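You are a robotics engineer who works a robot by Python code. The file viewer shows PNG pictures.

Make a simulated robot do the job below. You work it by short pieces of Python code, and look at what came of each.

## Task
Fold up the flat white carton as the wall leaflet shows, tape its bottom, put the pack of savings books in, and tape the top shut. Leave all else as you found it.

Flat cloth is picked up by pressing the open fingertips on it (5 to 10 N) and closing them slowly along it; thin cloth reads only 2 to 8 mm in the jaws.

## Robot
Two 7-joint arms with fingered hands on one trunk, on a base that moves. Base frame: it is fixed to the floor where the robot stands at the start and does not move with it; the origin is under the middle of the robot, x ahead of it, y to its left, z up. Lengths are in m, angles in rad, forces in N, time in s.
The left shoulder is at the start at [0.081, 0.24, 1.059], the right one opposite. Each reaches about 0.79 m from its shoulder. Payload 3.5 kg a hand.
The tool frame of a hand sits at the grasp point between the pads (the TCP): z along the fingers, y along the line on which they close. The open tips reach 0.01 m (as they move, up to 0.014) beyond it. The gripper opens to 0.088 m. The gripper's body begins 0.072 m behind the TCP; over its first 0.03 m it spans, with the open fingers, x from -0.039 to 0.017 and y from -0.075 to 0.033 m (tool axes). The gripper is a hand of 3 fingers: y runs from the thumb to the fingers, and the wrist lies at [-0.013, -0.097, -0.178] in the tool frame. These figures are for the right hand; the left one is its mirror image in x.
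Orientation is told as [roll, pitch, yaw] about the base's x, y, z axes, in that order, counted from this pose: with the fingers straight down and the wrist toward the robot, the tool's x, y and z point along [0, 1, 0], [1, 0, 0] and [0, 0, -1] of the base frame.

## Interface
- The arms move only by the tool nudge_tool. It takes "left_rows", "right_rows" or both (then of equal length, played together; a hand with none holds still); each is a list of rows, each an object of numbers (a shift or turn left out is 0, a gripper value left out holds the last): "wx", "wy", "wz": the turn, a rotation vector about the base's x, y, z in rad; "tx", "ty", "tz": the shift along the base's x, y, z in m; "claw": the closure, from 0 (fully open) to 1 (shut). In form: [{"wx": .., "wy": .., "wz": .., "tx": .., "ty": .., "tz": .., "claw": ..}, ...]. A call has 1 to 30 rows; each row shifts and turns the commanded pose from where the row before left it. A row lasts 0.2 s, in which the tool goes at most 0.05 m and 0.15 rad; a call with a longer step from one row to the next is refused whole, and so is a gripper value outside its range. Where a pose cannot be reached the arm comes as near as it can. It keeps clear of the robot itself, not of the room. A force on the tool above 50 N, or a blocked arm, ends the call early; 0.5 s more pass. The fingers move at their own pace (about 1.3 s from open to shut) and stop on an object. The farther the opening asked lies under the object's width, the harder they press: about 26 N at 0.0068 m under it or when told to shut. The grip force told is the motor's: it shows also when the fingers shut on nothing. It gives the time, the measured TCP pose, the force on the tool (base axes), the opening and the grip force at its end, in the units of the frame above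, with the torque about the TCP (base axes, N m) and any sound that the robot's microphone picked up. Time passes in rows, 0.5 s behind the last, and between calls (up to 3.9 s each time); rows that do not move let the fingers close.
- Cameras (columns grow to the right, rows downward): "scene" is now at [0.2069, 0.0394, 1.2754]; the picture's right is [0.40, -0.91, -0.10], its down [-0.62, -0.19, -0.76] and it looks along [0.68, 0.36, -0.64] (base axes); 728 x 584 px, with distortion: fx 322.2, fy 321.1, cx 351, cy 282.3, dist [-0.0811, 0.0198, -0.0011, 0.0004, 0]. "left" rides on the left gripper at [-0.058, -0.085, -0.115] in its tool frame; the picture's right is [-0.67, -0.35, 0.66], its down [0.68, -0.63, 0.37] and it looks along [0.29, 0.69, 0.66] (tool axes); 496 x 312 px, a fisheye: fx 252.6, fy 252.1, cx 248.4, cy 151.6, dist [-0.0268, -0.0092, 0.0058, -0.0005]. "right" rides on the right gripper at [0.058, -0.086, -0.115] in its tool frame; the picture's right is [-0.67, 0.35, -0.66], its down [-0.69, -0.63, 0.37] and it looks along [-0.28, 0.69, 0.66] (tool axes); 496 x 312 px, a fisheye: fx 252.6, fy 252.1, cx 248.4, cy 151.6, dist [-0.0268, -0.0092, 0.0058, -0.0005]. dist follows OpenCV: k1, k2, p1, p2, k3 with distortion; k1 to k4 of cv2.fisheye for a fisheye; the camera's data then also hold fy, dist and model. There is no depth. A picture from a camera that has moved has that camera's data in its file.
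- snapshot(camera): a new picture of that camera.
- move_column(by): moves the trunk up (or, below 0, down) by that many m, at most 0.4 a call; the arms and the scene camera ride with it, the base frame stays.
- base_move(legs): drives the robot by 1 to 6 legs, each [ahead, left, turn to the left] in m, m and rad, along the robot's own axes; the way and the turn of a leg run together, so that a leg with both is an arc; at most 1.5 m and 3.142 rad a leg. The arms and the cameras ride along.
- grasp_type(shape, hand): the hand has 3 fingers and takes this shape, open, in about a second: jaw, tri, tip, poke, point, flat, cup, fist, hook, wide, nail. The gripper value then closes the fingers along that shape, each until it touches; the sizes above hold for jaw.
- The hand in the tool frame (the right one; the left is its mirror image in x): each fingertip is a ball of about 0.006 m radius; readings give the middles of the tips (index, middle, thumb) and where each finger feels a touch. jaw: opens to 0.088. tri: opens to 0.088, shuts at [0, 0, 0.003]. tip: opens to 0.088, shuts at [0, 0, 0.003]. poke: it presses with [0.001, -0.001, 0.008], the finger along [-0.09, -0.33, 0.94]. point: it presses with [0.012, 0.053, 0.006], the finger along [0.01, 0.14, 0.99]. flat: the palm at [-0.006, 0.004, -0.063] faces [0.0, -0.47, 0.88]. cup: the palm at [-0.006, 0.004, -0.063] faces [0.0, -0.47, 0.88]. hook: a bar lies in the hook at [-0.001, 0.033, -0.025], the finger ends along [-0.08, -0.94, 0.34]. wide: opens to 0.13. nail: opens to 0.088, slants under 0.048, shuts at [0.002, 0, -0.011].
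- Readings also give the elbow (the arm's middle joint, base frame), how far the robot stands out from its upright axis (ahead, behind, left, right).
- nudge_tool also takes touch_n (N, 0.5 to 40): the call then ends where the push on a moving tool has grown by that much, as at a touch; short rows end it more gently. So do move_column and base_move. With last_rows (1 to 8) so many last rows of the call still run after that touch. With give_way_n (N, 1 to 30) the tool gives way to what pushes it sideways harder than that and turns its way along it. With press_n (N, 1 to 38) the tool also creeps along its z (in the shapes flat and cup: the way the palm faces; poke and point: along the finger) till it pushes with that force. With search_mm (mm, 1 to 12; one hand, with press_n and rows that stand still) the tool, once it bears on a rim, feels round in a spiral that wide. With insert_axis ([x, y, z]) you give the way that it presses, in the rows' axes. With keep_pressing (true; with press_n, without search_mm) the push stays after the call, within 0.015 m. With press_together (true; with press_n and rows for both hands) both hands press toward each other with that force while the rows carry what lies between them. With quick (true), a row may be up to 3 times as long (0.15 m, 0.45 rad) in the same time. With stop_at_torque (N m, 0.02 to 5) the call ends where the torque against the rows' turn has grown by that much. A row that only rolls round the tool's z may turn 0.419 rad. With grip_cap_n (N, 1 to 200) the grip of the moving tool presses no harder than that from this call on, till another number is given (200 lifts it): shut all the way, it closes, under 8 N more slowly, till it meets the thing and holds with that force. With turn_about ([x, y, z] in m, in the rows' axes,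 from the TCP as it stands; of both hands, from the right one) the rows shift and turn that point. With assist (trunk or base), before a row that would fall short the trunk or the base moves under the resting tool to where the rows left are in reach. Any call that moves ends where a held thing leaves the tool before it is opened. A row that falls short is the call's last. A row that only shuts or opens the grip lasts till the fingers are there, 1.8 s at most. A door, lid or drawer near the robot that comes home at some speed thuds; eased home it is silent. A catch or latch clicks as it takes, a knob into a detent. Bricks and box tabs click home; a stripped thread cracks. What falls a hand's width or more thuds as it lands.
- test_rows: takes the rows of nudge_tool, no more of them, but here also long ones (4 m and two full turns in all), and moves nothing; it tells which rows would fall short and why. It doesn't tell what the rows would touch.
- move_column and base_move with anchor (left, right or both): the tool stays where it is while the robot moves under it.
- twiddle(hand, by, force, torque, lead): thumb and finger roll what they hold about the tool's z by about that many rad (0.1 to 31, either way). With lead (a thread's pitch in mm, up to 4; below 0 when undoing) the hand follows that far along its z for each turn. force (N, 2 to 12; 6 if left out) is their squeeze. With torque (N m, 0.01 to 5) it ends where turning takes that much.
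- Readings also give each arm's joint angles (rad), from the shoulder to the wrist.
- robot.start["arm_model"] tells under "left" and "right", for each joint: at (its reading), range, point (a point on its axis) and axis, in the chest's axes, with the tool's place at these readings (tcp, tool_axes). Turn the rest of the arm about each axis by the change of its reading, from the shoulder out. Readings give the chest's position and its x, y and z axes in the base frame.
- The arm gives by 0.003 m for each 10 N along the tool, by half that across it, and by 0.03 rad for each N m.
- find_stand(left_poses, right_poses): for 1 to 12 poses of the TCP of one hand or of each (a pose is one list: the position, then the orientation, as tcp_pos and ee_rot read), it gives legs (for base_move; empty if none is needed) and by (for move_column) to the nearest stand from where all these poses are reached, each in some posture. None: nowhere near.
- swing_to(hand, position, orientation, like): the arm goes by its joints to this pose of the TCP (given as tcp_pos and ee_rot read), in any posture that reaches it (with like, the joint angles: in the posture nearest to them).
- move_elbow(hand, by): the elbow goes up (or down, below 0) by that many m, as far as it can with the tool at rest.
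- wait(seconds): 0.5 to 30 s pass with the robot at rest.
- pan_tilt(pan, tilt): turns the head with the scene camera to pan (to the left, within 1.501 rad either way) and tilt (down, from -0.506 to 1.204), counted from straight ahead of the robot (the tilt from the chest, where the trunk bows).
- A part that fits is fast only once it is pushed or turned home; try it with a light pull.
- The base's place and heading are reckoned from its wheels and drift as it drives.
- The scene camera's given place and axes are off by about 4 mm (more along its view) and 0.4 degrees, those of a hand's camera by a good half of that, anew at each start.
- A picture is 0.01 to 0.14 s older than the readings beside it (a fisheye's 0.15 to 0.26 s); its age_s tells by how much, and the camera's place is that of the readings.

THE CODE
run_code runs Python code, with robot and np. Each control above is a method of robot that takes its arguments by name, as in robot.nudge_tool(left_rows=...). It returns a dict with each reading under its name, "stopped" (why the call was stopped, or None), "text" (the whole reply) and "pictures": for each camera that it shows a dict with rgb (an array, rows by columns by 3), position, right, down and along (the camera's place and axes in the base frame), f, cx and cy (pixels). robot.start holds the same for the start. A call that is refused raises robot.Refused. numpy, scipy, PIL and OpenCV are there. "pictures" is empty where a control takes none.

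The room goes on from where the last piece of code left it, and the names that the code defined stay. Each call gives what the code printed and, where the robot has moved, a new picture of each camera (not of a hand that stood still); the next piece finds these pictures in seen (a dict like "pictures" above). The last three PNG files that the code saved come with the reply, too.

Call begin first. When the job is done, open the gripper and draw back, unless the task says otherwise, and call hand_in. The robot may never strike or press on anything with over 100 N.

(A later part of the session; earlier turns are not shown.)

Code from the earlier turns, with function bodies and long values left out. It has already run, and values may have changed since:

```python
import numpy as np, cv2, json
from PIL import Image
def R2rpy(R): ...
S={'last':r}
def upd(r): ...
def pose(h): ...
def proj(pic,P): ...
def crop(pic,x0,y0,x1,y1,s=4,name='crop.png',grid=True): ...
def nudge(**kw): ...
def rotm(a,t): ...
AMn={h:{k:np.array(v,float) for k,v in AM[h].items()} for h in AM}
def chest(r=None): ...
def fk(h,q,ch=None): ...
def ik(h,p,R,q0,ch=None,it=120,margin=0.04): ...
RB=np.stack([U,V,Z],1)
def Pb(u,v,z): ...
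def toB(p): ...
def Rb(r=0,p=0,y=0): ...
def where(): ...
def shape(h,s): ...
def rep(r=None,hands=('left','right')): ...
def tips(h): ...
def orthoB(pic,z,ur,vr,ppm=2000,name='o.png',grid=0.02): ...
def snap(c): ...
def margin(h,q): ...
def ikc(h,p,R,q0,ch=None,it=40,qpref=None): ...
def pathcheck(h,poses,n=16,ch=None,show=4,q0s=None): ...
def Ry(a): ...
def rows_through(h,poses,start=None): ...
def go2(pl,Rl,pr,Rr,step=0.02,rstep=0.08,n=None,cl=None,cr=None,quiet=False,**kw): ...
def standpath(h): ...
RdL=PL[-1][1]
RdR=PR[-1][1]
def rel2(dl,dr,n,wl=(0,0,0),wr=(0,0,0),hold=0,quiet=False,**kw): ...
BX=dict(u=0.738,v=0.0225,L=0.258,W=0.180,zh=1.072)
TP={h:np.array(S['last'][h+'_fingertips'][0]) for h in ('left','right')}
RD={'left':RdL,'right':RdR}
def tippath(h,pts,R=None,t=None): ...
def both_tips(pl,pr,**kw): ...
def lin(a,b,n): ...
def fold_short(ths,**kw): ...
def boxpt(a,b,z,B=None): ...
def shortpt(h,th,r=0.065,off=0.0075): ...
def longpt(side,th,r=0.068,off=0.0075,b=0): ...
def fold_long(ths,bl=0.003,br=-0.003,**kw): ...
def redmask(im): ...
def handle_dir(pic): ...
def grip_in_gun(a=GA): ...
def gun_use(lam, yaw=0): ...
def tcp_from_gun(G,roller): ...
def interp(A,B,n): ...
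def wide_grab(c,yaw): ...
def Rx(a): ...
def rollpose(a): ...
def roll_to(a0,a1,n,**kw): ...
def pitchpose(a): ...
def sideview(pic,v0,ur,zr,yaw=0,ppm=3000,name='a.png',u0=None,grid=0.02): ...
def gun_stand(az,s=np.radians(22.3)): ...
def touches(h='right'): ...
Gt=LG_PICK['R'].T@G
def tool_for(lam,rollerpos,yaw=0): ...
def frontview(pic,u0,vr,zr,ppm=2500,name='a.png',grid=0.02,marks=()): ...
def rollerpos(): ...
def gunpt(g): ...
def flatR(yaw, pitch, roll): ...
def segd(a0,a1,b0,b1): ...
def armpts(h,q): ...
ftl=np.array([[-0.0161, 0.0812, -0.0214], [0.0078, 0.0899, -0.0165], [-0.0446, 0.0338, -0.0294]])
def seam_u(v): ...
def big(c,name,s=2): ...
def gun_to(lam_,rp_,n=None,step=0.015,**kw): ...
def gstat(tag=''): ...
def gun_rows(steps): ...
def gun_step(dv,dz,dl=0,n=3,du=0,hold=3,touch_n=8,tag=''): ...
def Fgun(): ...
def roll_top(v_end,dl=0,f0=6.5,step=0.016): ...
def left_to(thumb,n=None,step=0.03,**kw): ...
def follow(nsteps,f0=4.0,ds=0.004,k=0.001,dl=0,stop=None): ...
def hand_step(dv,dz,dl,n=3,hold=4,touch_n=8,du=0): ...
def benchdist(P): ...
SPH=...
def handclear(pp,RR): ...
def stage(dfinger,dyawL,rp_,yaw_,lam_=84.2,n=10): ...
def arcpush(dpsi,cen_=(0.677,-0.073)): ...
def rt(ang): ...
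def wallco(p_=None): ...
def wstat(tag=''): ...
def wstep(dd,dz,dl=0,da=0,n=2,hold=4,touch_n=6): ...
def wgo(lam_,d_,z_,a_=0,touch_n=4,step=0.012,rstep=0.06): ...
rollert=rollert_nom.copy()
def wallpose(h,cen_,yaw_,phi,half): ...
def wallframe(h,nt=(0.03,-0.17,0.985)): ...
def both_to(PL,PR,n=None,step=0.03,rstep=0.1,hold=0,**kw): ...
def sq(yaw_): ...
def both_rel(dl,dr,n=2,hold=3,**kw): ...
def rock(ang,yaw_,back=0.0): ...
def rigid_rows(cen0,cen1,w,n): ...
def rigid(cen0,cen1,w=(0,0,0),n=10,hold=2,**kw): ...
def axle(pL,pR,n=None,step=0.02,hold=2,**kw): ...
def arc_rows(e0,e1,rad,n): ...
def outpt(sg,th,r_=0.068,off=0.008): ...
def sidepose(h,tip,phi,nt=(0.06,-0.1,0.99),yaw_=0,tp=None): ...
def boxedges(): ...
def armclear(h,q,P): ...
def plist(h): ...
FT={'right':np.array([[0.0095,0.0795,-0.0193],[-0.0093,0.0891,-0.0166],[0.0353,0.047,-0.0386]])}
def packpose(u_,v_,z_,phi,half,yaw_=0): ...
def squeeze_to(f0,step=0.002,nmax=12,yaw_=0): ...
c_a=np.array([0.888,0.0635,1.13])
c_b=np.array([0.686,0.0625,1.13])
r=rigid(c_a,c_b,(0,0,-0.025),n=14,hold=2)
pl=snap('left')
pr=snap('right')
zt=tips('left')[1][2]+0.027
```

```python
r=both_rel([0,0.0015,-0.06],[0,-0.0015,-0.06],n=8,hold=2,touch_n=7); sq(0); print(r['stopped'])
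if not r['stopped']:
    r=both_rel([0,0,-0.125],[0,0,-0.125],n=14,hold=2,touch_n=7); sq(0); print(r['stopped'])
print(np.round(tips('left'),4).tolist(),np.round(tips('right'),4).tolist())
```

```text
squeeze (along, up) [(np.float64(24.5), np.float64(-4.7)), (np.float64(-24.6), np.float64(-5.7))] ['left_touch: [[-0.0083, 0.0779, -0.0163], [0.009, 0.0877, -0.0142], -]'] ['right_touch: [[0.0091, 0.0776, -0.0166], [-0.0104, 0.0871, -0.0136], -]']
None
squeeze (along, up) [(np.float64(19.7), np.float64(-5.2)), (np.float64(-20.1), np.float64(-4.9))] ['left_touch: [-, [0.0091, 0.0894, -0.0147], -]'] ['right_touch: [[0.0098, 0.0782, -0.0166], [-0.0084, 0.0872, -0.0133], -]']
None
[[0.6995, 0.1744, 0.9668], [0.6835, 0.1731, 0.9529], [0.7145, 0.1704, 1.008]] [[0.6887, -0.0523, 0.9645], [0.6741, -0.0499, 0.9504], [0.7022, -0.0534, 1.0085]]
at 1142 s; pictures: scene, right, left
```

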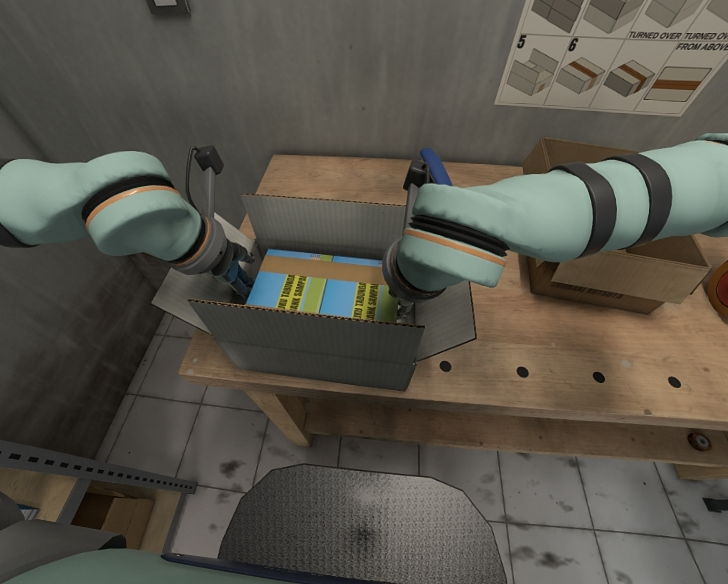

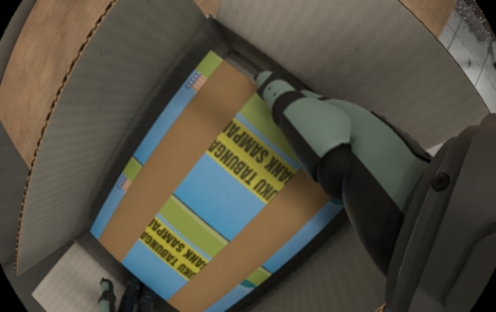

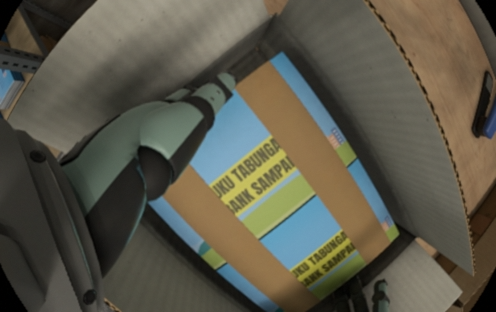

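```python
def upf():
    r_=S['last']; return sum(toB(r_.get(h+'_mean force',r_[h+'_force']))[2] for h in ('left','right'))
r=both_rel([0,0,-0.014],[0,0,-0.014],n=4,hold=2,touch_n=6); sq(0)
for i in range(10):
    if upf()>-2: break
    r=both_rel([0,0,-0.0025],[0,0,-0.0025],n=1,hold=2); sq(0)
print(np.round(tips('left')[1],4),np.round(tips('right')[1],4))
if upf()>-2:
    for i in range(12):
        r=both_rel([0,0.002,0],[0,-0.002,0],n=1,hold=2); f=sq(0)
        if f<0.6: break
print(np.round(tips('left')[1],4),np.round(tips('right')[1],4))
```

```text
squeeze (along, up) [(np.float64(21.9), np.float64(-5.5)), (np.float64(-22.1), np.float64(-5.0))] ['left_touch: [[-0.0088, 0.0791, -0.0182], [0.0093, 0.0879, -0.0146], -]'] ['right_touch: [[0.0077, 0.0692, -0.024], [-0.0089, 0.0866, -0.014], -]']
squeeze (along, up) [(np.float64(21.6), np.float64(-4.9)), (np.float64(-21.6), np.float64(-4.3))] ['left_touch: [[-0.0093, 0.0781, -0.017], [0.0103, 0.0883, -0.0136], -]'] ['right_touch: [[0.0087, 0.0788, -0.0192], [-0.0102, 0.0876, -0.0141], -]']
squeeze (along, up) [(np.float64(19.8), np.float64(-4.5)), (np.float64(-20.2), np.float64(-4.6))] ['left_touch: [[-0.0094, 0.0778, -0.0174], [0.0101, 0.0869, -0.0144], -]'] ['right_touch: [[0.01, 0.0787, -0.0189], [-0.0091, 0.0885, -0.0152], -]']
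squeeze (along, up) [(np.float64(20.4), np.float64(-2.4)), (np.float64(-21.3), np.float64(-0.7))] ['left_touch: [[-0.0085, 0.0772, -0.0171], [0.0093, 0.0872, -0.0143], -]'] ['right_touch: [[0.0093, 0.0786, -0.0167], [-0.0085, 0.088, -0.0136], -]']
squeeze (along, up) [(np.float64(20.4), np.float64(2.2)), (np.float64(-21.8), np.float64(2.0))] ['left_touch: [[-0.0077, 0.0679, -0.023], [0.0093, 0.0859, -0.0124], -]'] ['right_touch: [[0.0088, 0.0787, -0.0169], [-0.0087, 0.0874, -0.014], -]']
[0.6838 0.1701 0.93  ] [ 0.6752 -0.0495  0.9283]
squeeze (along, up) [(np.float64(18.7), np.float64(2.6)), (np.float64(-19.3), np.float64(1.7))] ['left_touch: [-, [0.0088, 0.0859, -0.0131], -]'] ['right_touch: [[0.0084, 0.078, -0.0165], [-0.0093, 0.0869, -0.0128], -]']
squeeze (along, up) [(np.float64(14.1), np.float64(2.0)), (np.float64(-17.3), np.float64(2.4))] ['left_touch: [-, [0.01, 0.0876, -0.0129], -]'] ['right_touch: [[0.009, 0.0769, -0.0164], [-0.0079, 0.0858, -0.0121], -]']
squeeze (along, up) [(np.float64(12.1), np.float64(2.5)), (np.float64(-14.4), np.float64(2.4))] ['left_touch: [-, [0.0104, 0.0857, -0.0126], -]'] ['right_touch: [[0.009, 0.0657, -0.0238], [-0.0093, 0.0852, -0.0116], -]']
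squeeze (along, up) [(np.float64(9.2), np.float64(3.0)), (np.float64(-9.6), np.float64(3.0))] ['left_touch: [-, [0.0097, 0.0865, -0.0122], -]'] ['right_touch: [[0.0106, 0.0604, -0.0526], [-0.0096, 0.0856, -0.0126], -]']
squeeze (along, up) [(np.float64(6.4), np.float64(1.8)), (np.float64(-8.0), np.float64(3.6))] ['left_touch: [-, [0.0102, 0.0854, -0.0105], -]'] ['right_touch: [-, [-0.0097, 0.0861, -0.0125], -]']
squeeze (along, up) [(np.float64(3.7), np.float64(1.4)), (np.float64(-5.4), np.float64(1.1))] ['left_touch: [-, [0.0103, 0.0859, -0.0114], -]'] ['right_touch: [-, [-0.0099, 0.0851, -0.0112], -]']
squeeze (along, up) [(np.float64(2.3), np.float64(0.6)), (np.float64(-2.4), np.float64(0.9))] ['left_touch: [-, [0.01, 0.0723, -0.0165], -]'] ['right_touch: [-, [-0.0099, 0.0854, -0.0113], -]']
squeeze (along, up) [(np.float64(-6.0), np.float64(1.6)), (np.float64(4.3), np.float64(1.5))] ['left_touch: [[-0.0083, 0.0757, -0.0127], [0.0087, 0.0549, -0.0553], -]'] ['right_touch: [[0.0111, 0.0549, -0.0533], -, -]']
[0.6826 0.1744 0.9274] [ 0.6749 -0.0534  0.9261]
at 1157 s; pictures: scene, right, left
```

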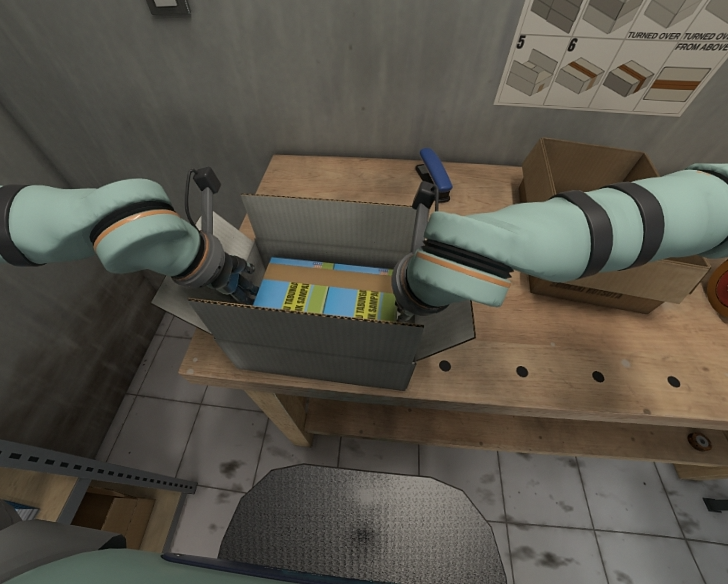

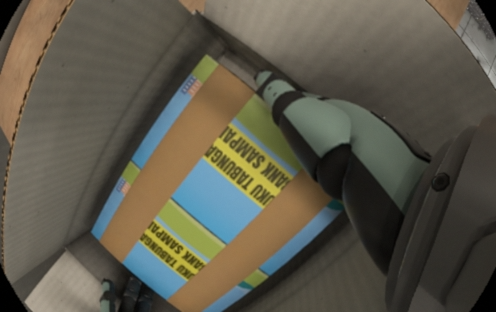

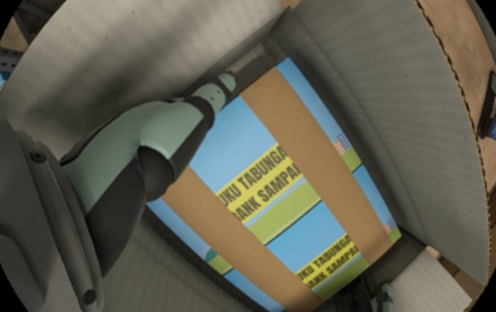

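```python
r=both_rel([0,-0.0005,0.012],[0,0.0005,0.012],n=4,hold=2,touch_n=8); sq(0)
r=both_rel([0,0.003,0.03],[0,-0.003,0.03],n=6,hold=2,touch_n=8); sq(0)
r=both_rel([0,0.01,0.16],[0,-0.01,0.16],n=8,hold=1); sq(0)
pl=snap('left'); pr=snap('right')
orthoB(pl,0.982,(0.55,0.82),(-0.14,0.26),2200,'a.png'); orthoB(pr,0.955,(0.55,0.82),(-0.14,0.26),2200,'b.png')
```

```text
squeeze (along, up) [(np.float64(-2.4), np.float64(-0.6)), (np.float64(3.4), np.float64(-1.6))] ['left_touch: [-, [0.0078, 0.0623, -0.0514], -]'] ['right_touch: [[0.0109, 0.063, -0.0472], [-0.0096, 0.0745, -0.0186], -]']
squeeze (along, up) [(np.float64(-6.2), np.float64(3.3)), (np.float64(4.5), np.float64(2.5))] ['left_touch: [-, [0.0064, 0.0661, -0.05], -]'] ['right_touch: [-, [-0.0069, 0.065, -0.0504], -]']
squeeze (along, up) [(np.float64(0.3), np.float64(0.6)), (np.float64(1.0), np.float64(0.4))] [] []
at 1161 s; pictures: scene, right, left, a.png, b.png
```

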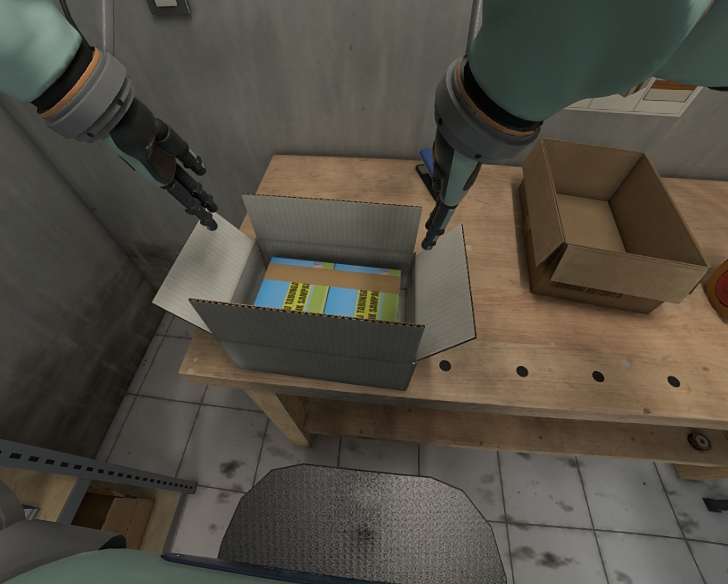

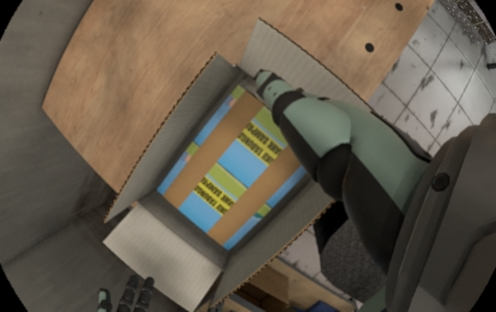

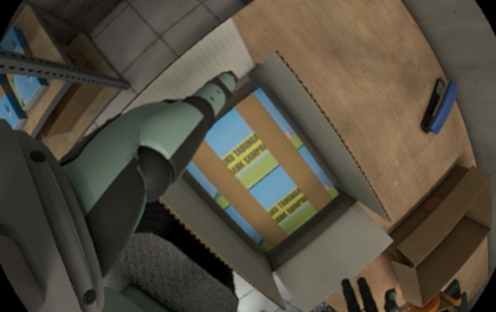

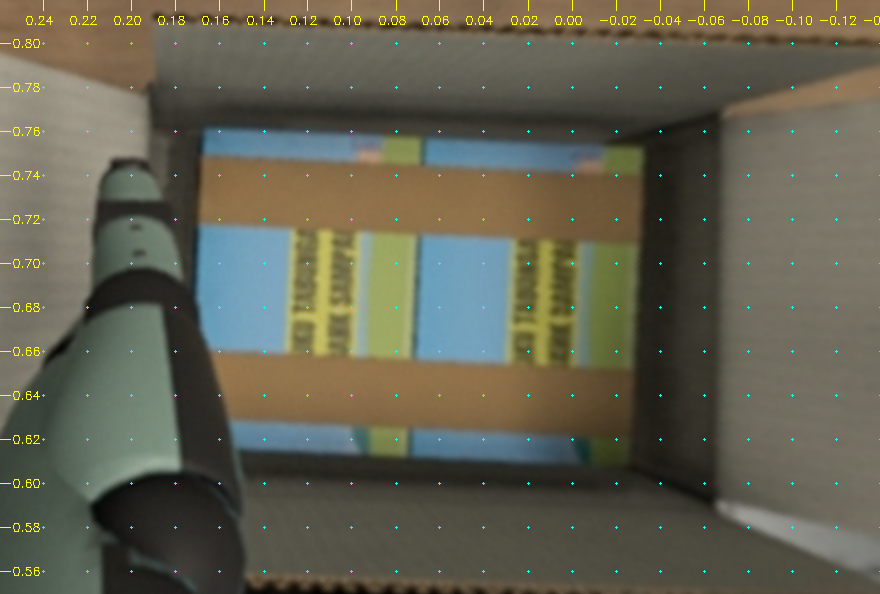

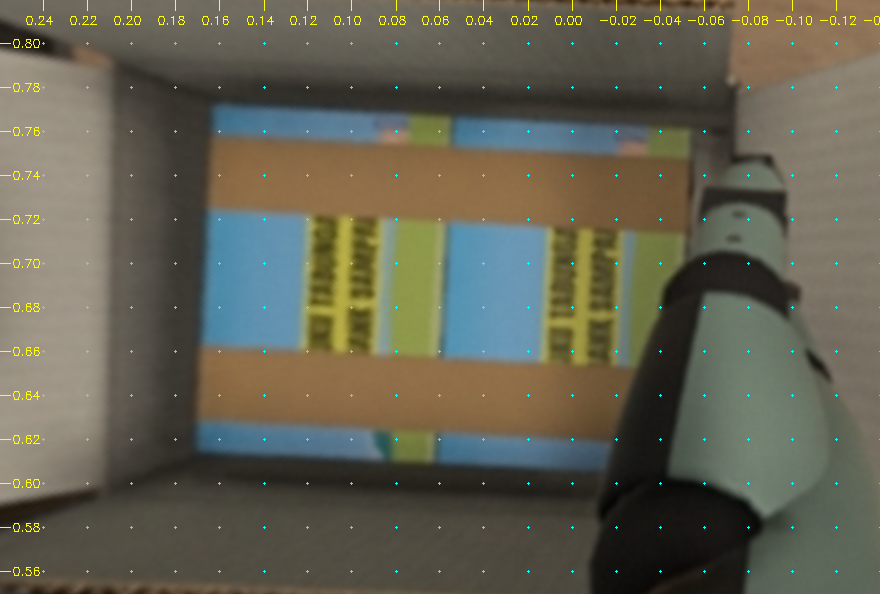

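```python
import inspect
where()
big('scene','s.png');big('left','l.png');big('right','r.png')
```

```text
robot uv [ 0.285 -0.018] hd -0.001 trunk [-0.237, 0.217]
  left [0.6838, 0.1267, 1.1698] rpy [-0.457, 0.979, 1.305] F [-0.5, 0.3, 0.6] w 0.0 g 0.0 q [1.84, 1.57, -1.14, 2.27, -1.57, 1.49, -0.76] elb [0.48, 0.47, 1.29]
  right [0.6792, -0.0039, 1.1694] rpy [0.455, 0.985, -1.379] F [0.4, 1.0, 0.4] w 0.0 g 0.0 q [1.95, 0.98, -1.12, 2.15, -1.87, 1.6, -0.22] elb [0.6, -0.38, 1.3]
at 1161 s; pictures: s.png, l.png, r.png
```

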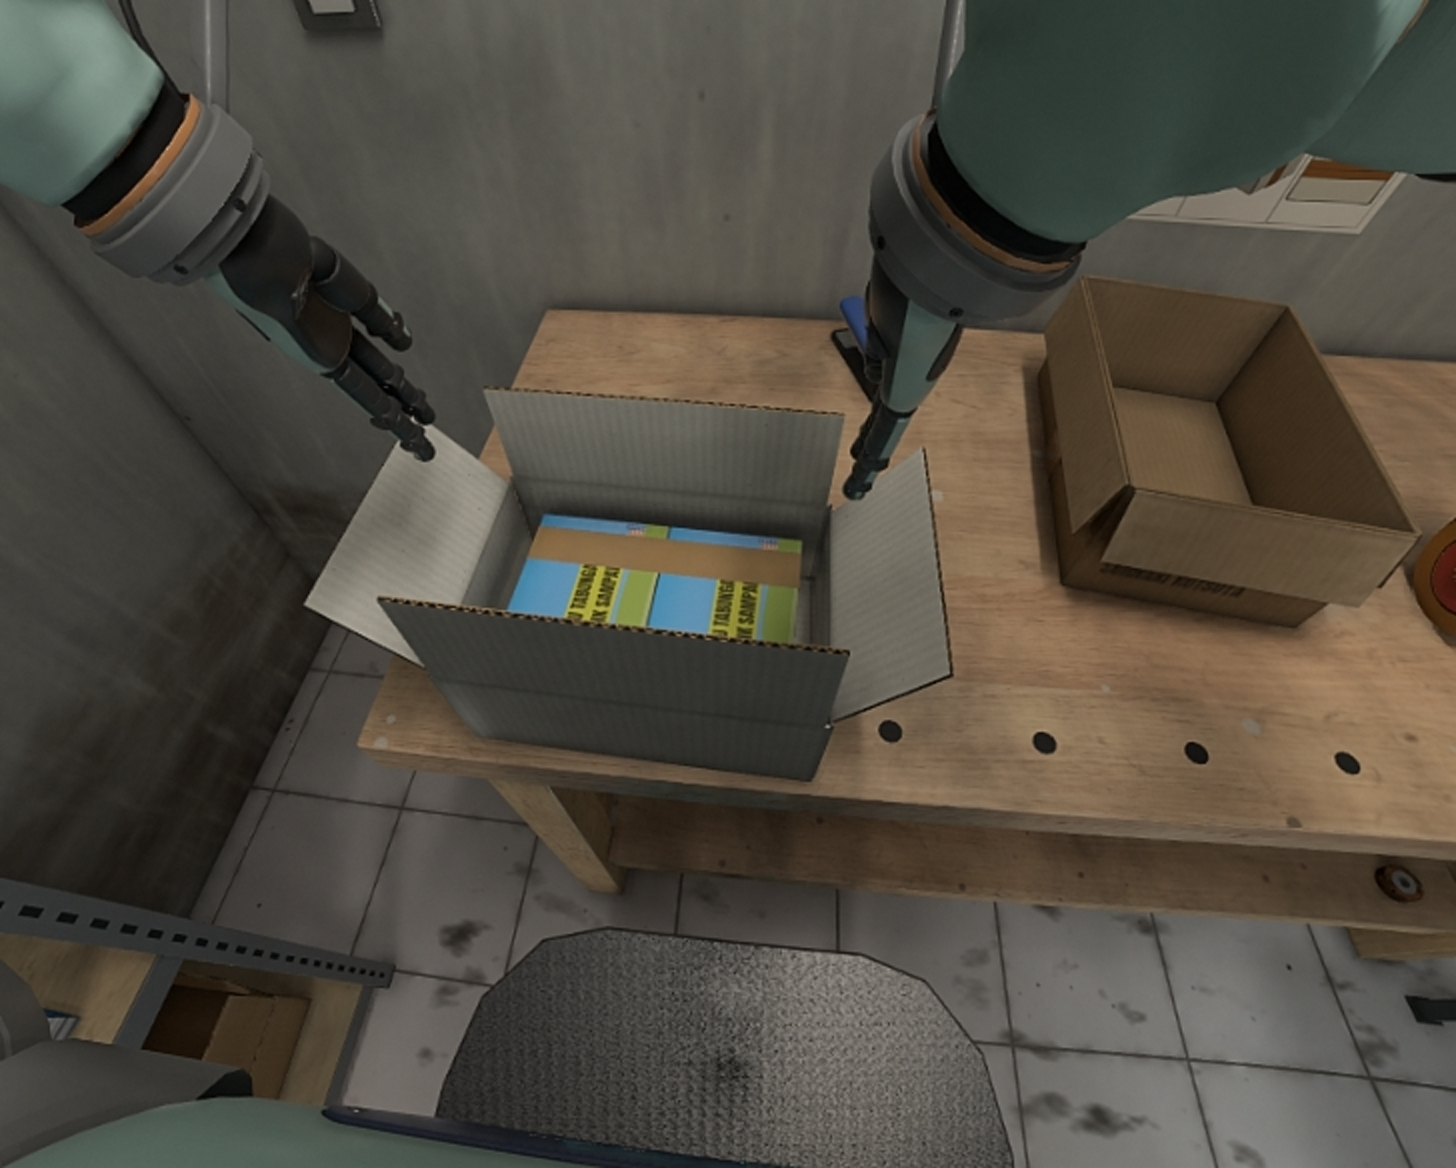

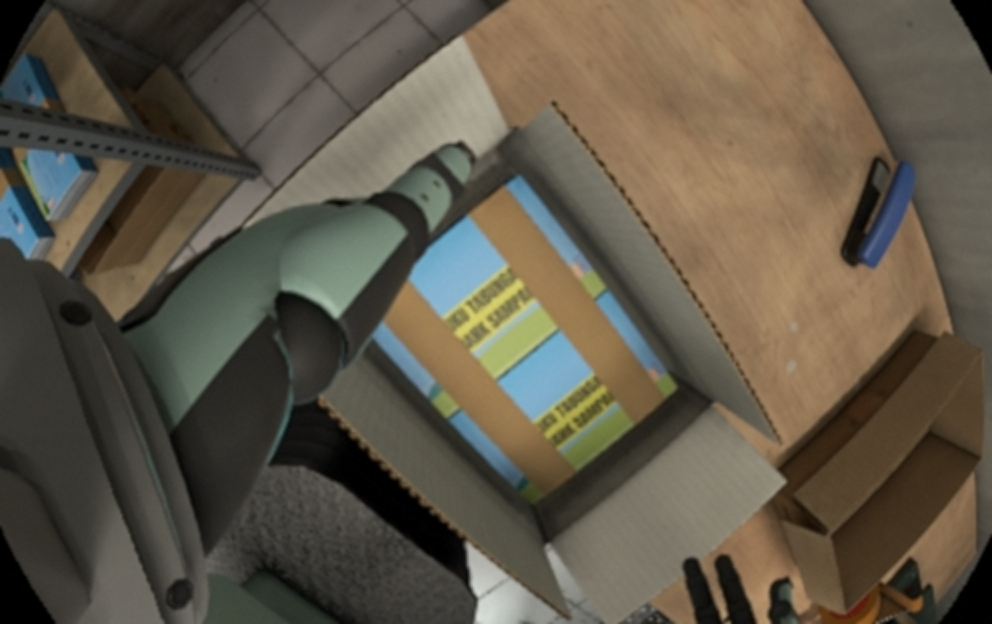

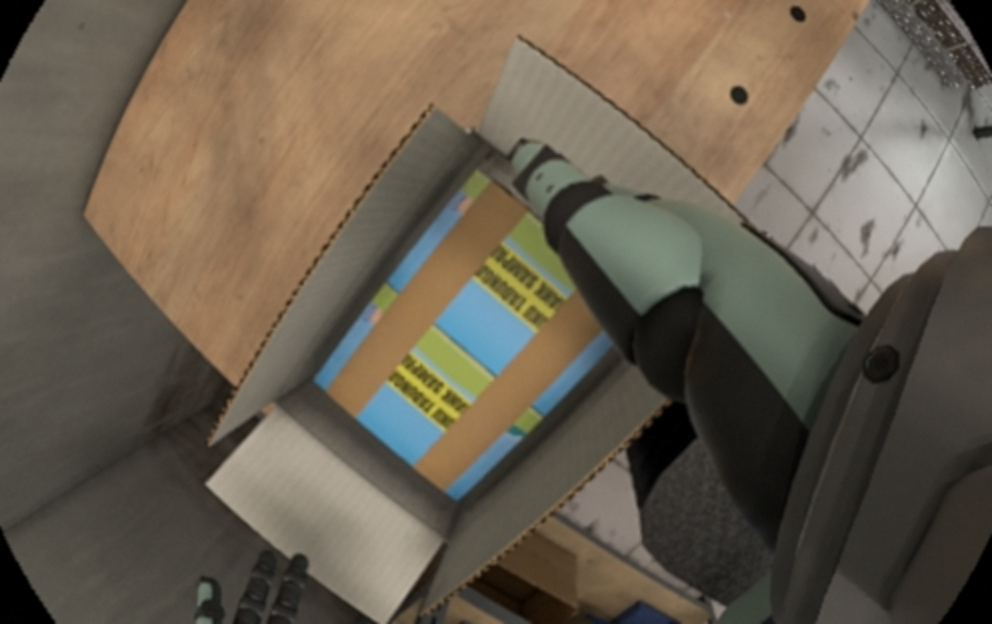

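```python
for nm in ['RdL','RdR','RfL','RnR','Rt_']:
    try: print(nm,np.round(R2rpy(RB.T@globals()[nm]),3))
    except Exception as e: print(nm,e)
print(TP,FT,ftl,Gt,rollert)
print(S['last']['text'])
```

```text
RdL [ 0.     0.    -1.571]
RdR [-0.     0.     1.571]
RfL [-0.028  0.415 -1.061]
RnR [0.  0.  0.7]
Rt_ [-0.27 -0.37 -0.5 ]
{'left': array([-0.0118,  0.0529, -0.0007]), 'right': array([ 0.0124,  0.0552, -0.002 ])} {'right': array([[ 0.0095,  0.0795, -0.0193],
       [-0.0093,  0.0891, -0.0166],
       [ 0.0353,  0.047 , -0.0386]]), 'left': array([[-0.0095,  0.0795, -0.0193],
       [ 0.0093,  0.0891, -0.0166],
       [-0.0353,  0.047 , -0.0386]])} [[-0.0161  0.0812 -0.0214]
 [ 0.0078  0.0899 -0.0165]
 [-0.0446  0.0338 -0.0294]] [[ 6.75030415e-01 -7.37789832e-01 -3.19767220e-04]
 [-1.28252119e-03 -1.60683612e-03  9.99997887e-01]
 [-7.37788787e-01 -6.75028578e-01 -2.03089435e-03]] [-0.1122  0.008   0.0674]
t: 1161.4
left_tcp_pos: [0.6637, 0.2076, 1.1698]
left_ee_rot: [-0.457, 0.979, 1.425]
left_force: [-0.5, 0.2, 0.6]
left_moment: [-0.01, -0.04, -0.01]
left_width: 0.0
left_grip_force: 0.0
left_shape: flat
left_fingertips: [[-0.0105, 0.0771, -0.0166], [0.0088, 0.0868, -0.012], [-0.0339, 0.0479, -0.0382]]
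left_joint angles: [1.84, 1.571, -1.14, 2.267, -1.574, 1.494, -0.759]
left_elbow: [0.4177, 0.524, 1.2875]
right_tcp_pos: [0.6748, 0.0774, 1.1694]
right_ee_rot: [0.455, 0.985, -1.259]
right_force: [0.3, 1.0, 0.4]
right_moment: [0.01, -0.05, -0.01]
right_width: 0.0
right_grip_force: 0.0
right_shape: flat
right_fingertips: [[0.0097, 0.0806, -0.0206], [-0.0091, 0.0892, -0.0166], [0.0341, 0.0467, -0.0405]]
right_joint angles: [1.951, 0.979, -1.117, 2.154, -1.868, 1.597, -0.215]
right_elbow: [0.6429, -0.3054, 1.3016]
left joints allow a turn about the tool's z of: [0.698, -4.014]
right joints allow a turn about the tool's z of: [3.84, -1.047]
trunk travel left (down, up): [-0.237, 0.217]
robot x, y, heading: [0.2849, 0.0163, 0.119]
stands out: [0.436, 0.249, 0.554, 0.423]
chest position: [0.2977, 0.0179, 1.1603]
chest axes: [[0.9845, 0.1194, -0.1281], [-0.1205, 0.9927, -0.0006], [0.1271, 0.0161, 0.9918]]
head pan, tilt: [0.099, 0.799]
at 1161 s; pictures: none, as the robot has not moved
```

```python
def chestrel():
    r_=S['last']; x,y,h=r_['robot x, y, heading']; Rz=rotm([0,0,1],h); c,C=chest()
    return (Rz.T@(c-np.array([x,y,0])),Rz.T@C)
CH=[chestrel()]
BX.update(u=0.6855,v=0.062,yaw=-0.035)
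for by in (0.07,0.07,0.075):
    r=upd(robot.move_column(by=by)); CH.append(chestrel()); print(r['stopped'],np.round(CH[-1][0],4),np.round(CH[-1][1][:,0],3),r['trunk travel left (down, up)'])
where()
print(AMn['left']['range'].T, AMn['right']['range'].T)
print(SPH)
```

```text
None [-5.8000e-03  2.0000e-04  1.2299e+00] [ 0.998  0.002 -0.063] [-0.307, 0.147]
None [-1.9500e-02 -2.0000e-04  1.3006e+00] [ 1.     0.002 -0.02 ] [-0.377, 0.077]
None [-2.3800e-02 -7.0000e-04  1.3786e+00] [ 1.     0.002 -0.002] [-0.452, 0.002]
robot uv [ 0.285 -0.018] hd -0.001 trunk [-0.452, 0.002]
  left [0.6844, 0.1271, 1.3836] rpy [-0.455, 0.981, 1.303] F [-0.5, -0.2, 0.1] w 0.0 g 0.1 q [1.4, 1.36, -0.81, 2.13, -1.8, 1.7, -0.86] elb [0.48, 0.46, 1.46]
  right [0.6791, -0.0032, 1.3825] rpy [0.463, 0.975, -1.37] F [-0.1, 0.2, 0.5] w 0.0 g 0.0 q [1.8, 0.92, -1.16, 2.04, -1.89, 1.56, -0.31] elb [0.57, -0.38, 1.52]
[[-1.15192 -0.40143 -2.56563  0.03491 -2.86234 -2.86234 -3.00197]
 [ 2.96706  2.56563  2.56563  2.51327  2.86234  2.86234  3.00197]] [[-1.15192 -0.40143 -2.56563  0.03491 -2.86234 -2.86234 -3.00197]
 [ 2.96706  2.56563  2.56563  2.51327  2.86234  2.86234  3.00197]]
[((0, 0.045, -0.06), 0.018), ((0, -0.0, -0.08), 0.035), ((-0.007, -0.05, -0.12), 0.04), ((-0.013, -0.097, -0.178), 0.05), ((0.058, -0.086, -0.115), 0.025)]
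at 1166 s; pictures: scene, right, left
```

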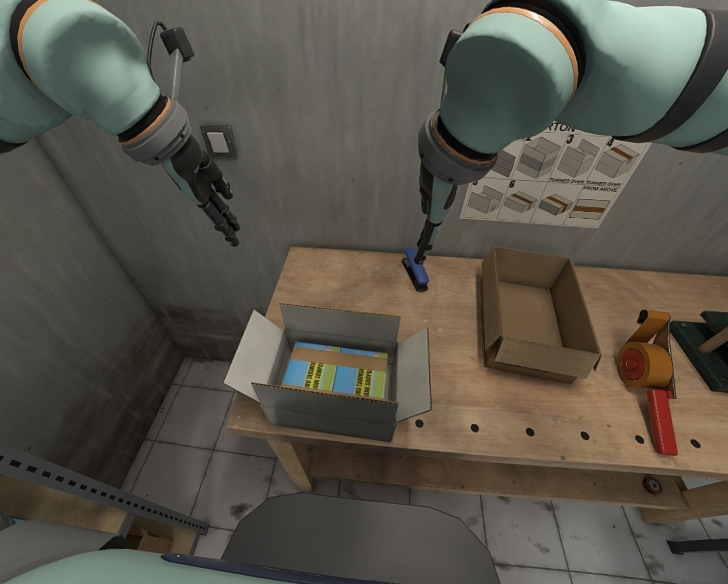

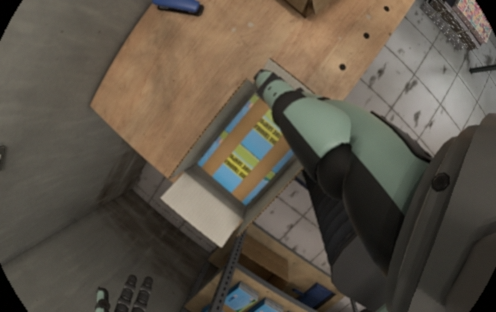

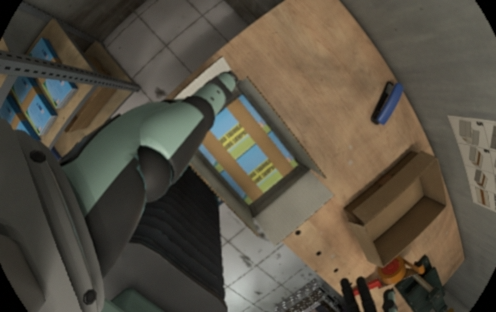

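```python
def tp_pose(h,tip,R,t=None): 
    t=TP[h] if t is None else t
    return (Pb(*tip)-R@t,R)
for yw in (1.571,1.2,0.9):
    RL=Rb(0,0,-yw); RR_=Rb(0,0,yw)
    print('yaw',yw)
    pl=[tp_pose('left',shortpt('left',-45)+[0,0.01,0.15],RL)]+[tp_pose('left',shortpt('left',t),RL) for t in (-45,-20,0,30,60,90,106)]
    pr=[tp_pose('right',shortpt('right',-45)+[0,-0.01,0.15],RR_)]+[tp_pose('right',shortpt('right',t),RR_) for t in (-45,-20,0,30,60,90,106)]
    pathcheck('left',pl); pathcheck('right',pr)
crop(seen['scene'],450,110,660,240,s=6,name='a.png',grid=False)
```

```text
yaw 1.571
left 8 / 8 m 0.90 [0.69, 1.29, -0.62, 1.62, -1.62, 1.65, 1.43] -> [0.62, 0.88, -0.93, 1.49, -1.78, 1.17, 1.63] elb [0.44 0.49 1.34] [0.48 0.42 1.23]
left 8 / 8 m 0.88 [1.39, 1.47, -1.65, 1.63, -1.01, 1.23, 1.31] -> [1.03, 1.0, -1.6, 1.5, -1.13, 0.74, 1.57] elb [0.46 0.48 1.45] [0.53 0.42 1.32]
left 8 / 8 m 0.17 [1.1, 1.46, -1.25, 1.63, 2.69, -1.35, -1.0] -> [0.73, 0.94, -1.11, 1.5, 2.08, -1.04, -0.93] elb [0.45 0.49 1.41] [0.49 0.43 1.26]
left 8 / 8 m 0.08 [1.81, 0.06, 2.25, 1.62, 0.73, 2.36, -0.59] -> [1.47, -0.3, 2.33, 1.49, 1.48, 1.94, -0.21] elb [0.61 0.15 1.44] [0.57 0.08 1.31]
right 8 / 8 m 0.65 [0.64, 0.74, -0.33, 1.86, 2.15, -1.98, -0.06] -> [0.5, 0.31, -0.58, 1.46, 1.5, -1.55, -0.49] elb [ 0.5  -0.43  1.22] [ 0.47 -0.32  1.14]
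right 8 / 8 m 0.65 [0.73, 0.92, -0.55, 1.87, -2.0, 1.68, 1.92] -> [0.72, 0.54, -0.99, 1.47, -2.11, 1.15, 2.02] elb [ 0.5  -0.47  1.27] [ 0.52 -0.37  1.19]
right 8 / 8 m 0.64 [0.77, 0.97, -0.61, 1.87, 2.16, -1.6, -0.24] -> [0.61, 0.45, -0.81, 1.47, 1.59, -1.32, -0.49] elb [ 0.5  -0.47  1.28] [ 0.5  -0.35  1.17]
right 8 / 8 m 0.63 [1.21, 1.22, -1.28, 1.89, -1.4, 1.08, 2.0] -> [1.02, 0.65, -1.45, 1.48, -1.66, 0.75, 2.17] elb [ 0.51 -0.49  1.4 ] [ 0.57 -0.37  1.27]
yaw 1.2
left 8 / 8 m 0.67 [0.32, 0.99, 0.01, 1.84, 2.19, -1.91, -0.13] -> [0.19, 0.52, -0.26, 1.72, 1.5, -1.55, -0.41] elb [0.4  0.47 1.24] [0.38 0.36 1.13]
left 8 / 8 m 0.66 [0.53, 1.47, -0.57, 1.85, -1.5, 1.24, 1.94] -> [0.51, 0.99, -0.93, 1.73, -1.97, 0.88, 2.27] elb [0.39 0.51 1.37] [0.44 0.45 1.23]
left 8 / 8 m 0.60 [0.33, 1.07, -0.05, 1.84, -2.07, 1.79, 1.84] -> [0.3, 0.79, -0.57, 1.72, -2.24, 1.21, 2.08] elb [0.4  0.48 1.25] [0.41 0.42 1.18]
left 8 / 8 m 0.29 [1.38, 1.64, -1.67, 1.88, 2.57, -0.88, -0.87] -> [0.95, 1.11, -1.57, 1.74, 1.78, -0.43, -0.51] elb [0.41 0.5  1.46] [0.5  0.45 1.32]
right 8 / 8 m 0.42 [0.47, 0.61, -0.16, 2.1, 1.91, -2.09, 0.36] -> [0.3, 0.26, -0.52, 1.7, 1.16, -1.5, -0.14] elb [ 0.46 -0.41  1.17] [ 0.42 -0.32  1.11]
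right 8 / 8 m 0.38 [1.17, 1.34, -1.27, 2.13, 1.89, -0.86, 0.0] -> [0.87, 0.71, -1.35, 1.72, 1.2, -0.75, 0.23] elb [ 0.48 -0.51  1.41] [ 0.54 -0.4   1.24]
right 8 / 8 m 0.28 [0.59, 0.96, -0.45, 2.11, -2.21, 1.58, 2.43] -> [0.5, 0.51, -0.84, 1.71, -2.57, 1.19, 2.5] elb [ 0.47 -0.48  1.25] [ 0.47 -0.37  1.15]
right 8 / 8 m 0.12 [1.85, 1.28, -2.12, 2.12, 2.12, -0.39, -0.34] -> [1.65, 0.43, -2.42, 1.7, 2.3, 0.32, -0.61] elb [ 0.5  -0.47  1.51] [ 0.62 -0.27  1.41]
yaw 0.9
left 8 / 8 m 0.47 [0.38, 1.58, -0.49, 2.04, 2.06, -0.98, -0.18] -> [0.35, 0.97, -0.82, 1.9, 1.21, -0.89, 0.13] elb [0.36 0.52 1.39] [0.41 0.45 1.21]
left 8 / 8 m 0.31 [0.18, 1.17, -0.02, 2.03, -2.07, 1.53, 2.3] -> [0.15, 0.73, -0.48, 1.89, -2.55, 1.19, 2.47] elb [0.36 0.49 1.27] [0.37 0.41 1.15]
left 8 / 8 m 0.22 [0.45, 1.62, -0.58, 2.05, -1.55, 0.93, 2.44] -> [0.25, 0.87, -0.66, 1.89, -2.45, 1.02, 2.66] elb [0.37 0.52 1.4 ] [0.39 0.44 1.19]
left 8 / 8 m 0.09 [0.78, 1.71, -0.99, 2.06, -1.41, 0.79, 2.43] -> [0.3, 0.92, -0.74, 1.89, -2.42, 0.95, 2.73] elb [0.37 0.51 1.43] [0.4  0.44 1.2 ]
right 8 / 8 m 0.24 [0.52, 0.96, -0.44, 2.28, 1.63, -1.61, 0.64] -> [0.35, 0.44, -0.78, 1.84, 0.89, -1.29, 0.4] elb [ 0.45 -0.48  1.24] [ 0.43 -0.36  1.12]
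right 8 / 8 m 0.22 [1.97, 1.27, -2.25, 2.29, 1.11, -0.36, 0.92] -> [1.06, 0.71, -1.66, 1.86, 0.68, -0.77, 1.18] elb [ 0.5  -0.46  1.53] [ 0.56 -0.39  1.28]
right 8 / 8 m 0.21 [1.66, 1.37, -1.88, 2.3, 1.32, -0.58, 0.74] -> [0.98, 0.72, -1.57, 1.86, 0.72, -0.81, 1.08] elb [ 0.49 -0.49  1.48] [ 0.55 -0.4   1.26]
right 8 / 8 m 0.04 [1.83, 1.33, -2.08, 2.3, -2.14, 0.47, -2.57] -> [0.89, 0.71, -1.45, 1.86, -2.82, 0.87, -2.64] elb [ 0.49 -0.48  1.51] [ 0.54 -0.4   1.24]
at 1166 s; pictures: a.png
```

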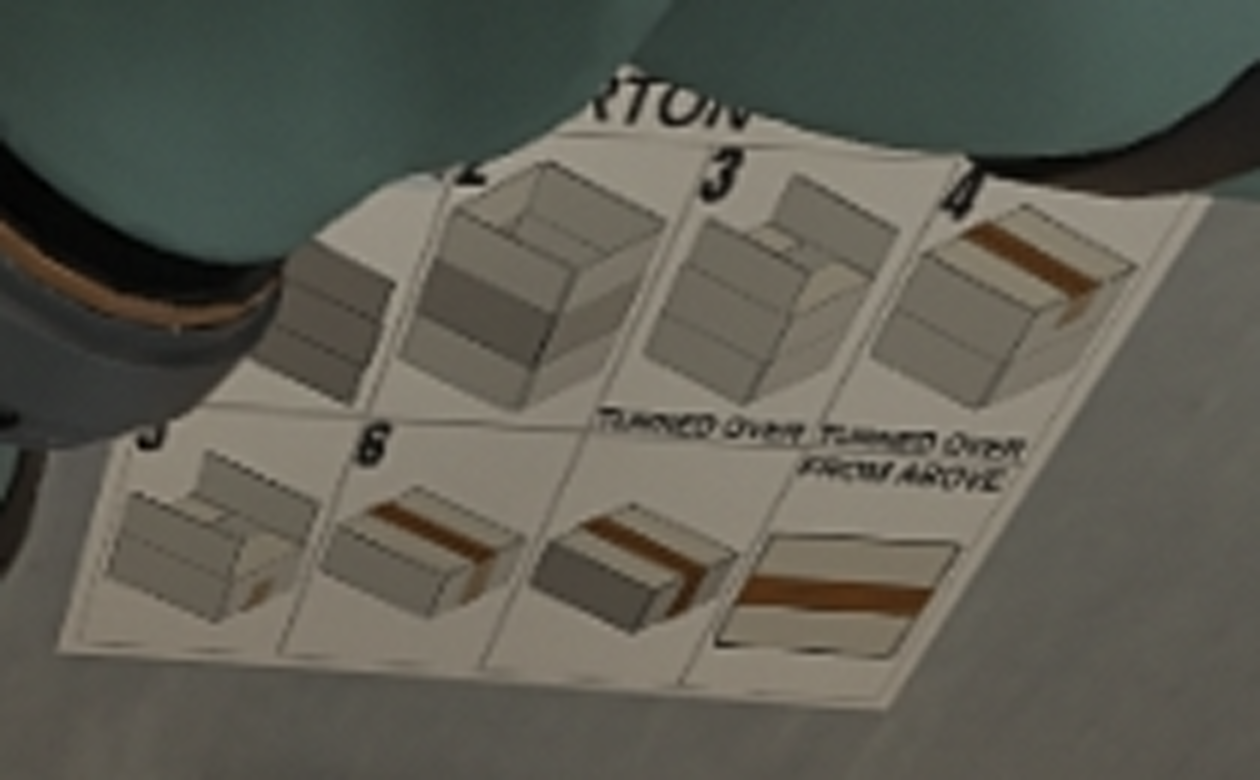

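```python
shape('left','point'); shape('right','point')
print(S['last']['left_fingertips'],S['last']['right_fingertips'])
RD['left']=RdL; RD['right']=RdR
PL=tp_pose('left',boxpt(0,0.15,1.20),RdL); PR=tp_pose('right',boxpt(0,-0.17,1.20),RdR)
for h,P_ in (('left',PL),('right',PR)):
    ps=interp(pose(h),P_,12); o=pathcheck(h,[pose(h)]+ps,q0s=[np.array(S['last'][h+'_joint angles'])])
    print([np.round(toB(fk(h,q)[2][3]),2).tolist() for q in o[0][2]])
rl=rows_through('left',interp(pose('left'),PL,20)); rr=rows_through('right',interp(pose('right'),PR,20))
print(robot.test_rows(left_rows=rl,right_rows=rr)['text'])
```

```text
[[-0.0109, 0.0485, 0.0024], [0.0083, -0.0062, -0.0484], [-0.0151, 0.0259, -0.0232]] [[0.0118, 0.0558, -0.002], [-0.0088, -0.0065, -0.0458], [0.0155, 0.0277, -0.023]]
left 7 / 13 m 0.23 [1.45, 1.39, -0.9, 2.12, -1.75, 1.63, -0.86] -> [1.05, 1.51, -0.88, 1.96, -1.43, 1.17, -2.77] elb [0.48 0.46 1.47] [0.43 0.49 1.42]
[[0.48, 0.46, 1.47], [0.46, 0.47, 1.46], [0.45, 0.48, 1.46], [0.44, 0.49, 1.45], [0.43, 0.49, 1.44], [0.43, 0.49, 1.43], [0.43, 0.49, 1.42]]
right 13 / 13 m 0.47 [1.86, 0.93, -1.24, 2.03, -1.84, 1.49, -0.3] -> [1.22, 1.18, -1.18, 1.9, -1.47, 1.16, 2.09] elb [ 0.56 -0.38  1.53] [ 0.52 -0.48  1.4 ]
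[[0.56, -0.38, 1.53], [0.56, -0.38, 1.52], [0.57, -0.38, 1.51], [0.57, -0.39, 1.51], [0.57, -0.4, 1.49], [0.57, -0.4, 1.48], [0.57, -0.41, 1.47], [0.56, -0.42, 1.46], [0.56, -0.43, 1.44], [0.55, -0.44, 1.43], [0.54, -0.46, 1.42], [0.53, -0.47, 1.41], [0.52, -0.48, 1.4]]
left hand would fall short: row 12, 13, 14, 15, 16, 17, 18, 19, 20 (row 12: joint 7 at its end (1 is at the shoulder); short by 0.008 m and 0.105 rad; another posture of the arm reaches the last pose; with assist the robot looks for a place from which the rows are in reach)
left fingertips at the last pose, as now bent (base frame): [[0.661, 0.296, 1.198], [0.673, 0.353, 1.248], [0.654, 0.318, 1.223]]
right fingertips at the last pose, as now bent (base frame): [[0.686, -0.025, 1.201], [0.713, -0.084, 1.245], [0.686, -0.053, 1.222]]
at 1168 s; pictures: scene
```

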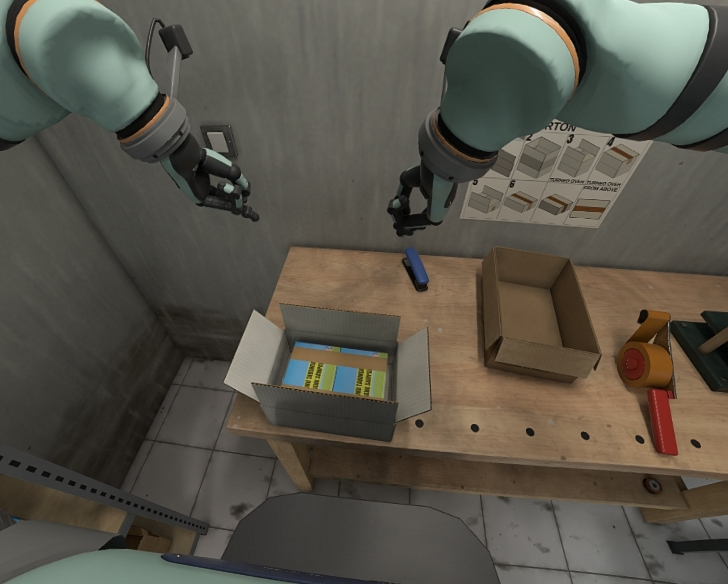

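```python
def qnow(h): return np.array(S['last'][h+'_joint angles'])
def jposes(h,q1,n,Pend=None):
    q0=qnow(h); out=[]; pa,Ra=pose(h); f0=fk(h,q0); f1=fk(h,q1)
    d0=pa-f0[0]; d1=(Pend[0]-f1[0]) if Pend is not None else d0
    for i in range(1,n+1):
        s=i/n; f=fk(h,q0+(np.array(q1)-q0)*s); out.append((f[0]+d0*(1-s)+d1*s,f[1]))
    if Pend is not None: out[-1]=Pend
    return out
qL,e=ik('left',*PL,[0.75,1.2,-0.65,1.8,-1.6,1.65,1.43]); qR,e2=ik('right',*PR,[0.8,0.9,-0.6,1.9,-1.9,1.65,1.92])
print(np.round(qL,2),e,np.round(qR,2),e2)
pl=jposes('left',qL,26,PL); pr=jposes('right',qR,26,PR)
for i in range(0,26,3): print(np.round(toB(pl[i][0]),3),np.round(toB(pr[i][0]),3),np.round(toB(fk('left',qnow('left')+(qL-qnow('left'))*(i+1)/26)[2][3]),2))
rl=rows_through('left',pl); rr=rows_through('right',pr)
t=robot.test_rows(left_rows=rl,right_rows=rr)['text']; print(t)
if t.startswith('every'):
    r=nudge(left_rows=rl,right_rows=rr); rep(r)
```

```text
[ 0.77  1.27 -0.62  1.71 -1.63  1.64  1.59] 0.00022484219619488762 [ 0.84  0.93 -0.6   1.88 -1.96  1.66  2.02] 5.314497486493647e-05
[0.691 0.133 1.379] [ 0.684 -0.008  1.379] [0.48 0.46 1.46]
[0.708 0.147 1.364] [ 0.698 -0.022  1.363] [0.48 0.46 1.44]
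[0.721 0.164 1.345] [ 0.71  -0.039  1.345] [0.48 0.47 1.43]
[0.73  0.183 1.324] [ 0.718 -0.059  1.323] [0.48 0.47 1.42]
[0.734 0.202 1.3  ] [ 0.721 -0.08   1.3  ] [0.48 0.47 1.4 ]
[0.733 0.22  1.275] [ 0.72  -0.101  1.275] [0.48 0.47 1.39]
[0.727 0.236 1.251] [ 0.715 -0.121  1.251] [0.47 0.48 1.37]
[0.718 0.25  1.227] [ 0.707 -0.14   1.227] [0.47 0.48 1.36]
[0.707 0.262 1.206] [ 0.696 -0.158  1.205] [0.46 0.48 1.35]
every row is in reach
left fingertips at the last pose, as now bent (base frame): [[0.66, 0.295, 1.198], [0.672, 0.352, 1.248], [0.653, 0.318, 1.223]]
right fingertips at the last pose, as now bent (base frame): [[0.686, -0.026, 1.2], [0.713, -0.085, 1.245], [0.686, -0.054, 1.221]]
t 1173.5 stopped: None
  left [0.7012, 0.2629, 1.2007] rpy [-0.001, -0.001, -1.573] F [-0.8, 0.5, 0.3] M [0.0, 0.01, 0.03] w 0.0 g 0.1 q [0.84, 1.33, -0.74, 1.74, -1.53, 1.54, 1.62] elb [0.45, 0.49, 1.36]
  right [0.692, -0.1638, 1.198] rpy [-0.001, 0.003, 1.565] F [0.3, -0.6, -0.3] M [0.02, -0.0, 0.0] w 0.0 g 0.1 q [1.0, 1.09, -0.86, 1.91, -1.71, 1.39, 2.09] elb [0.51, -0.48, 1.34]
at 1173 s; pictures: scene, right, left
```

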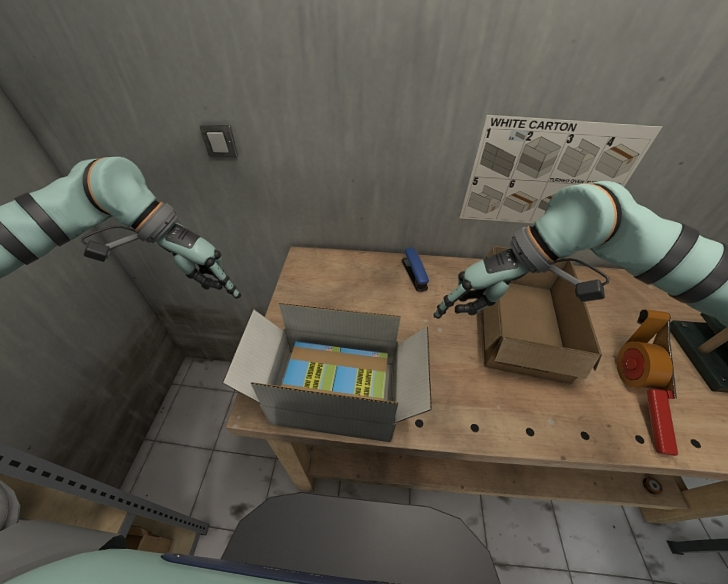

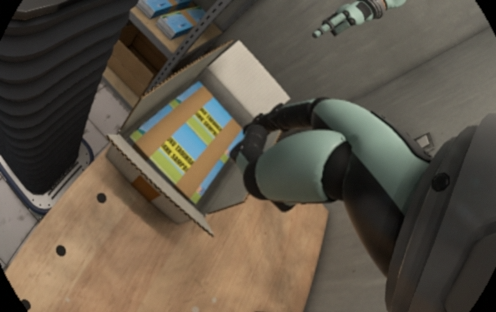

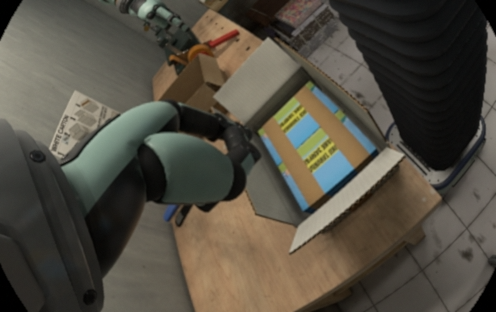

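```python
def overlay(pic,segs,box,s=4,name='a.png'):
    x0,y0,x1,y1=box
    c=cv2.resize(np.ascontiguousarray(pic['rgb'][y0:y1,x0:x1]),None,fx=s,fy=s,interpolation=cv2.INTER_CUBIC)
    for P_ in segs:
        uv=proj(pic,[Pb(*p_) for p_ in P_])
        for x,y in uv: cv2.circle(c,(int((x-x0+.5)*s),int((y-y0+.5)*s)),3,(255,0,0),-1)
    Image.fromarray(c).save(name)
def boxcorners(sl=-37,sr=-37,ln=0,lf=0,B=None):
    B=B or BX; o=[]; L2=B['L']/2; W2=B['W']/2; zh=B['zh']
    for sa in (1,-1):
        for sb in (1,-1):
            o+= [boxpt(sa*W2,sb*L2,zh,B),boxpt(sa*W2,sb*L2,0.881,B)]
            t=np.radians(sl if sb>0 else sr); o.append(boxpt(sa*(W2-0.004),sb*(L2-0.089*np.sin(t)),zh+0.089*np.cos(t),B))
            t=np.radians(lf if sa>0 else ln); o.append(boxpt(sa*(W2-0.089*np.sin(t)),sb*(L2-0.003),zh+0.089*np.cos(t),B))
    return [o]
sc=snap('scene'); overlay(sc,boxcorners(),(200,270,460,460))
overlay(snap('right'),boxcorners(),(80,30,280,250),name='b.png'); overlay(snap('left'),boxcorners(),(200,50,420,270),name='c.png')
```

```text
at 1173 s; pictures: a.png, b.png, c.png
```

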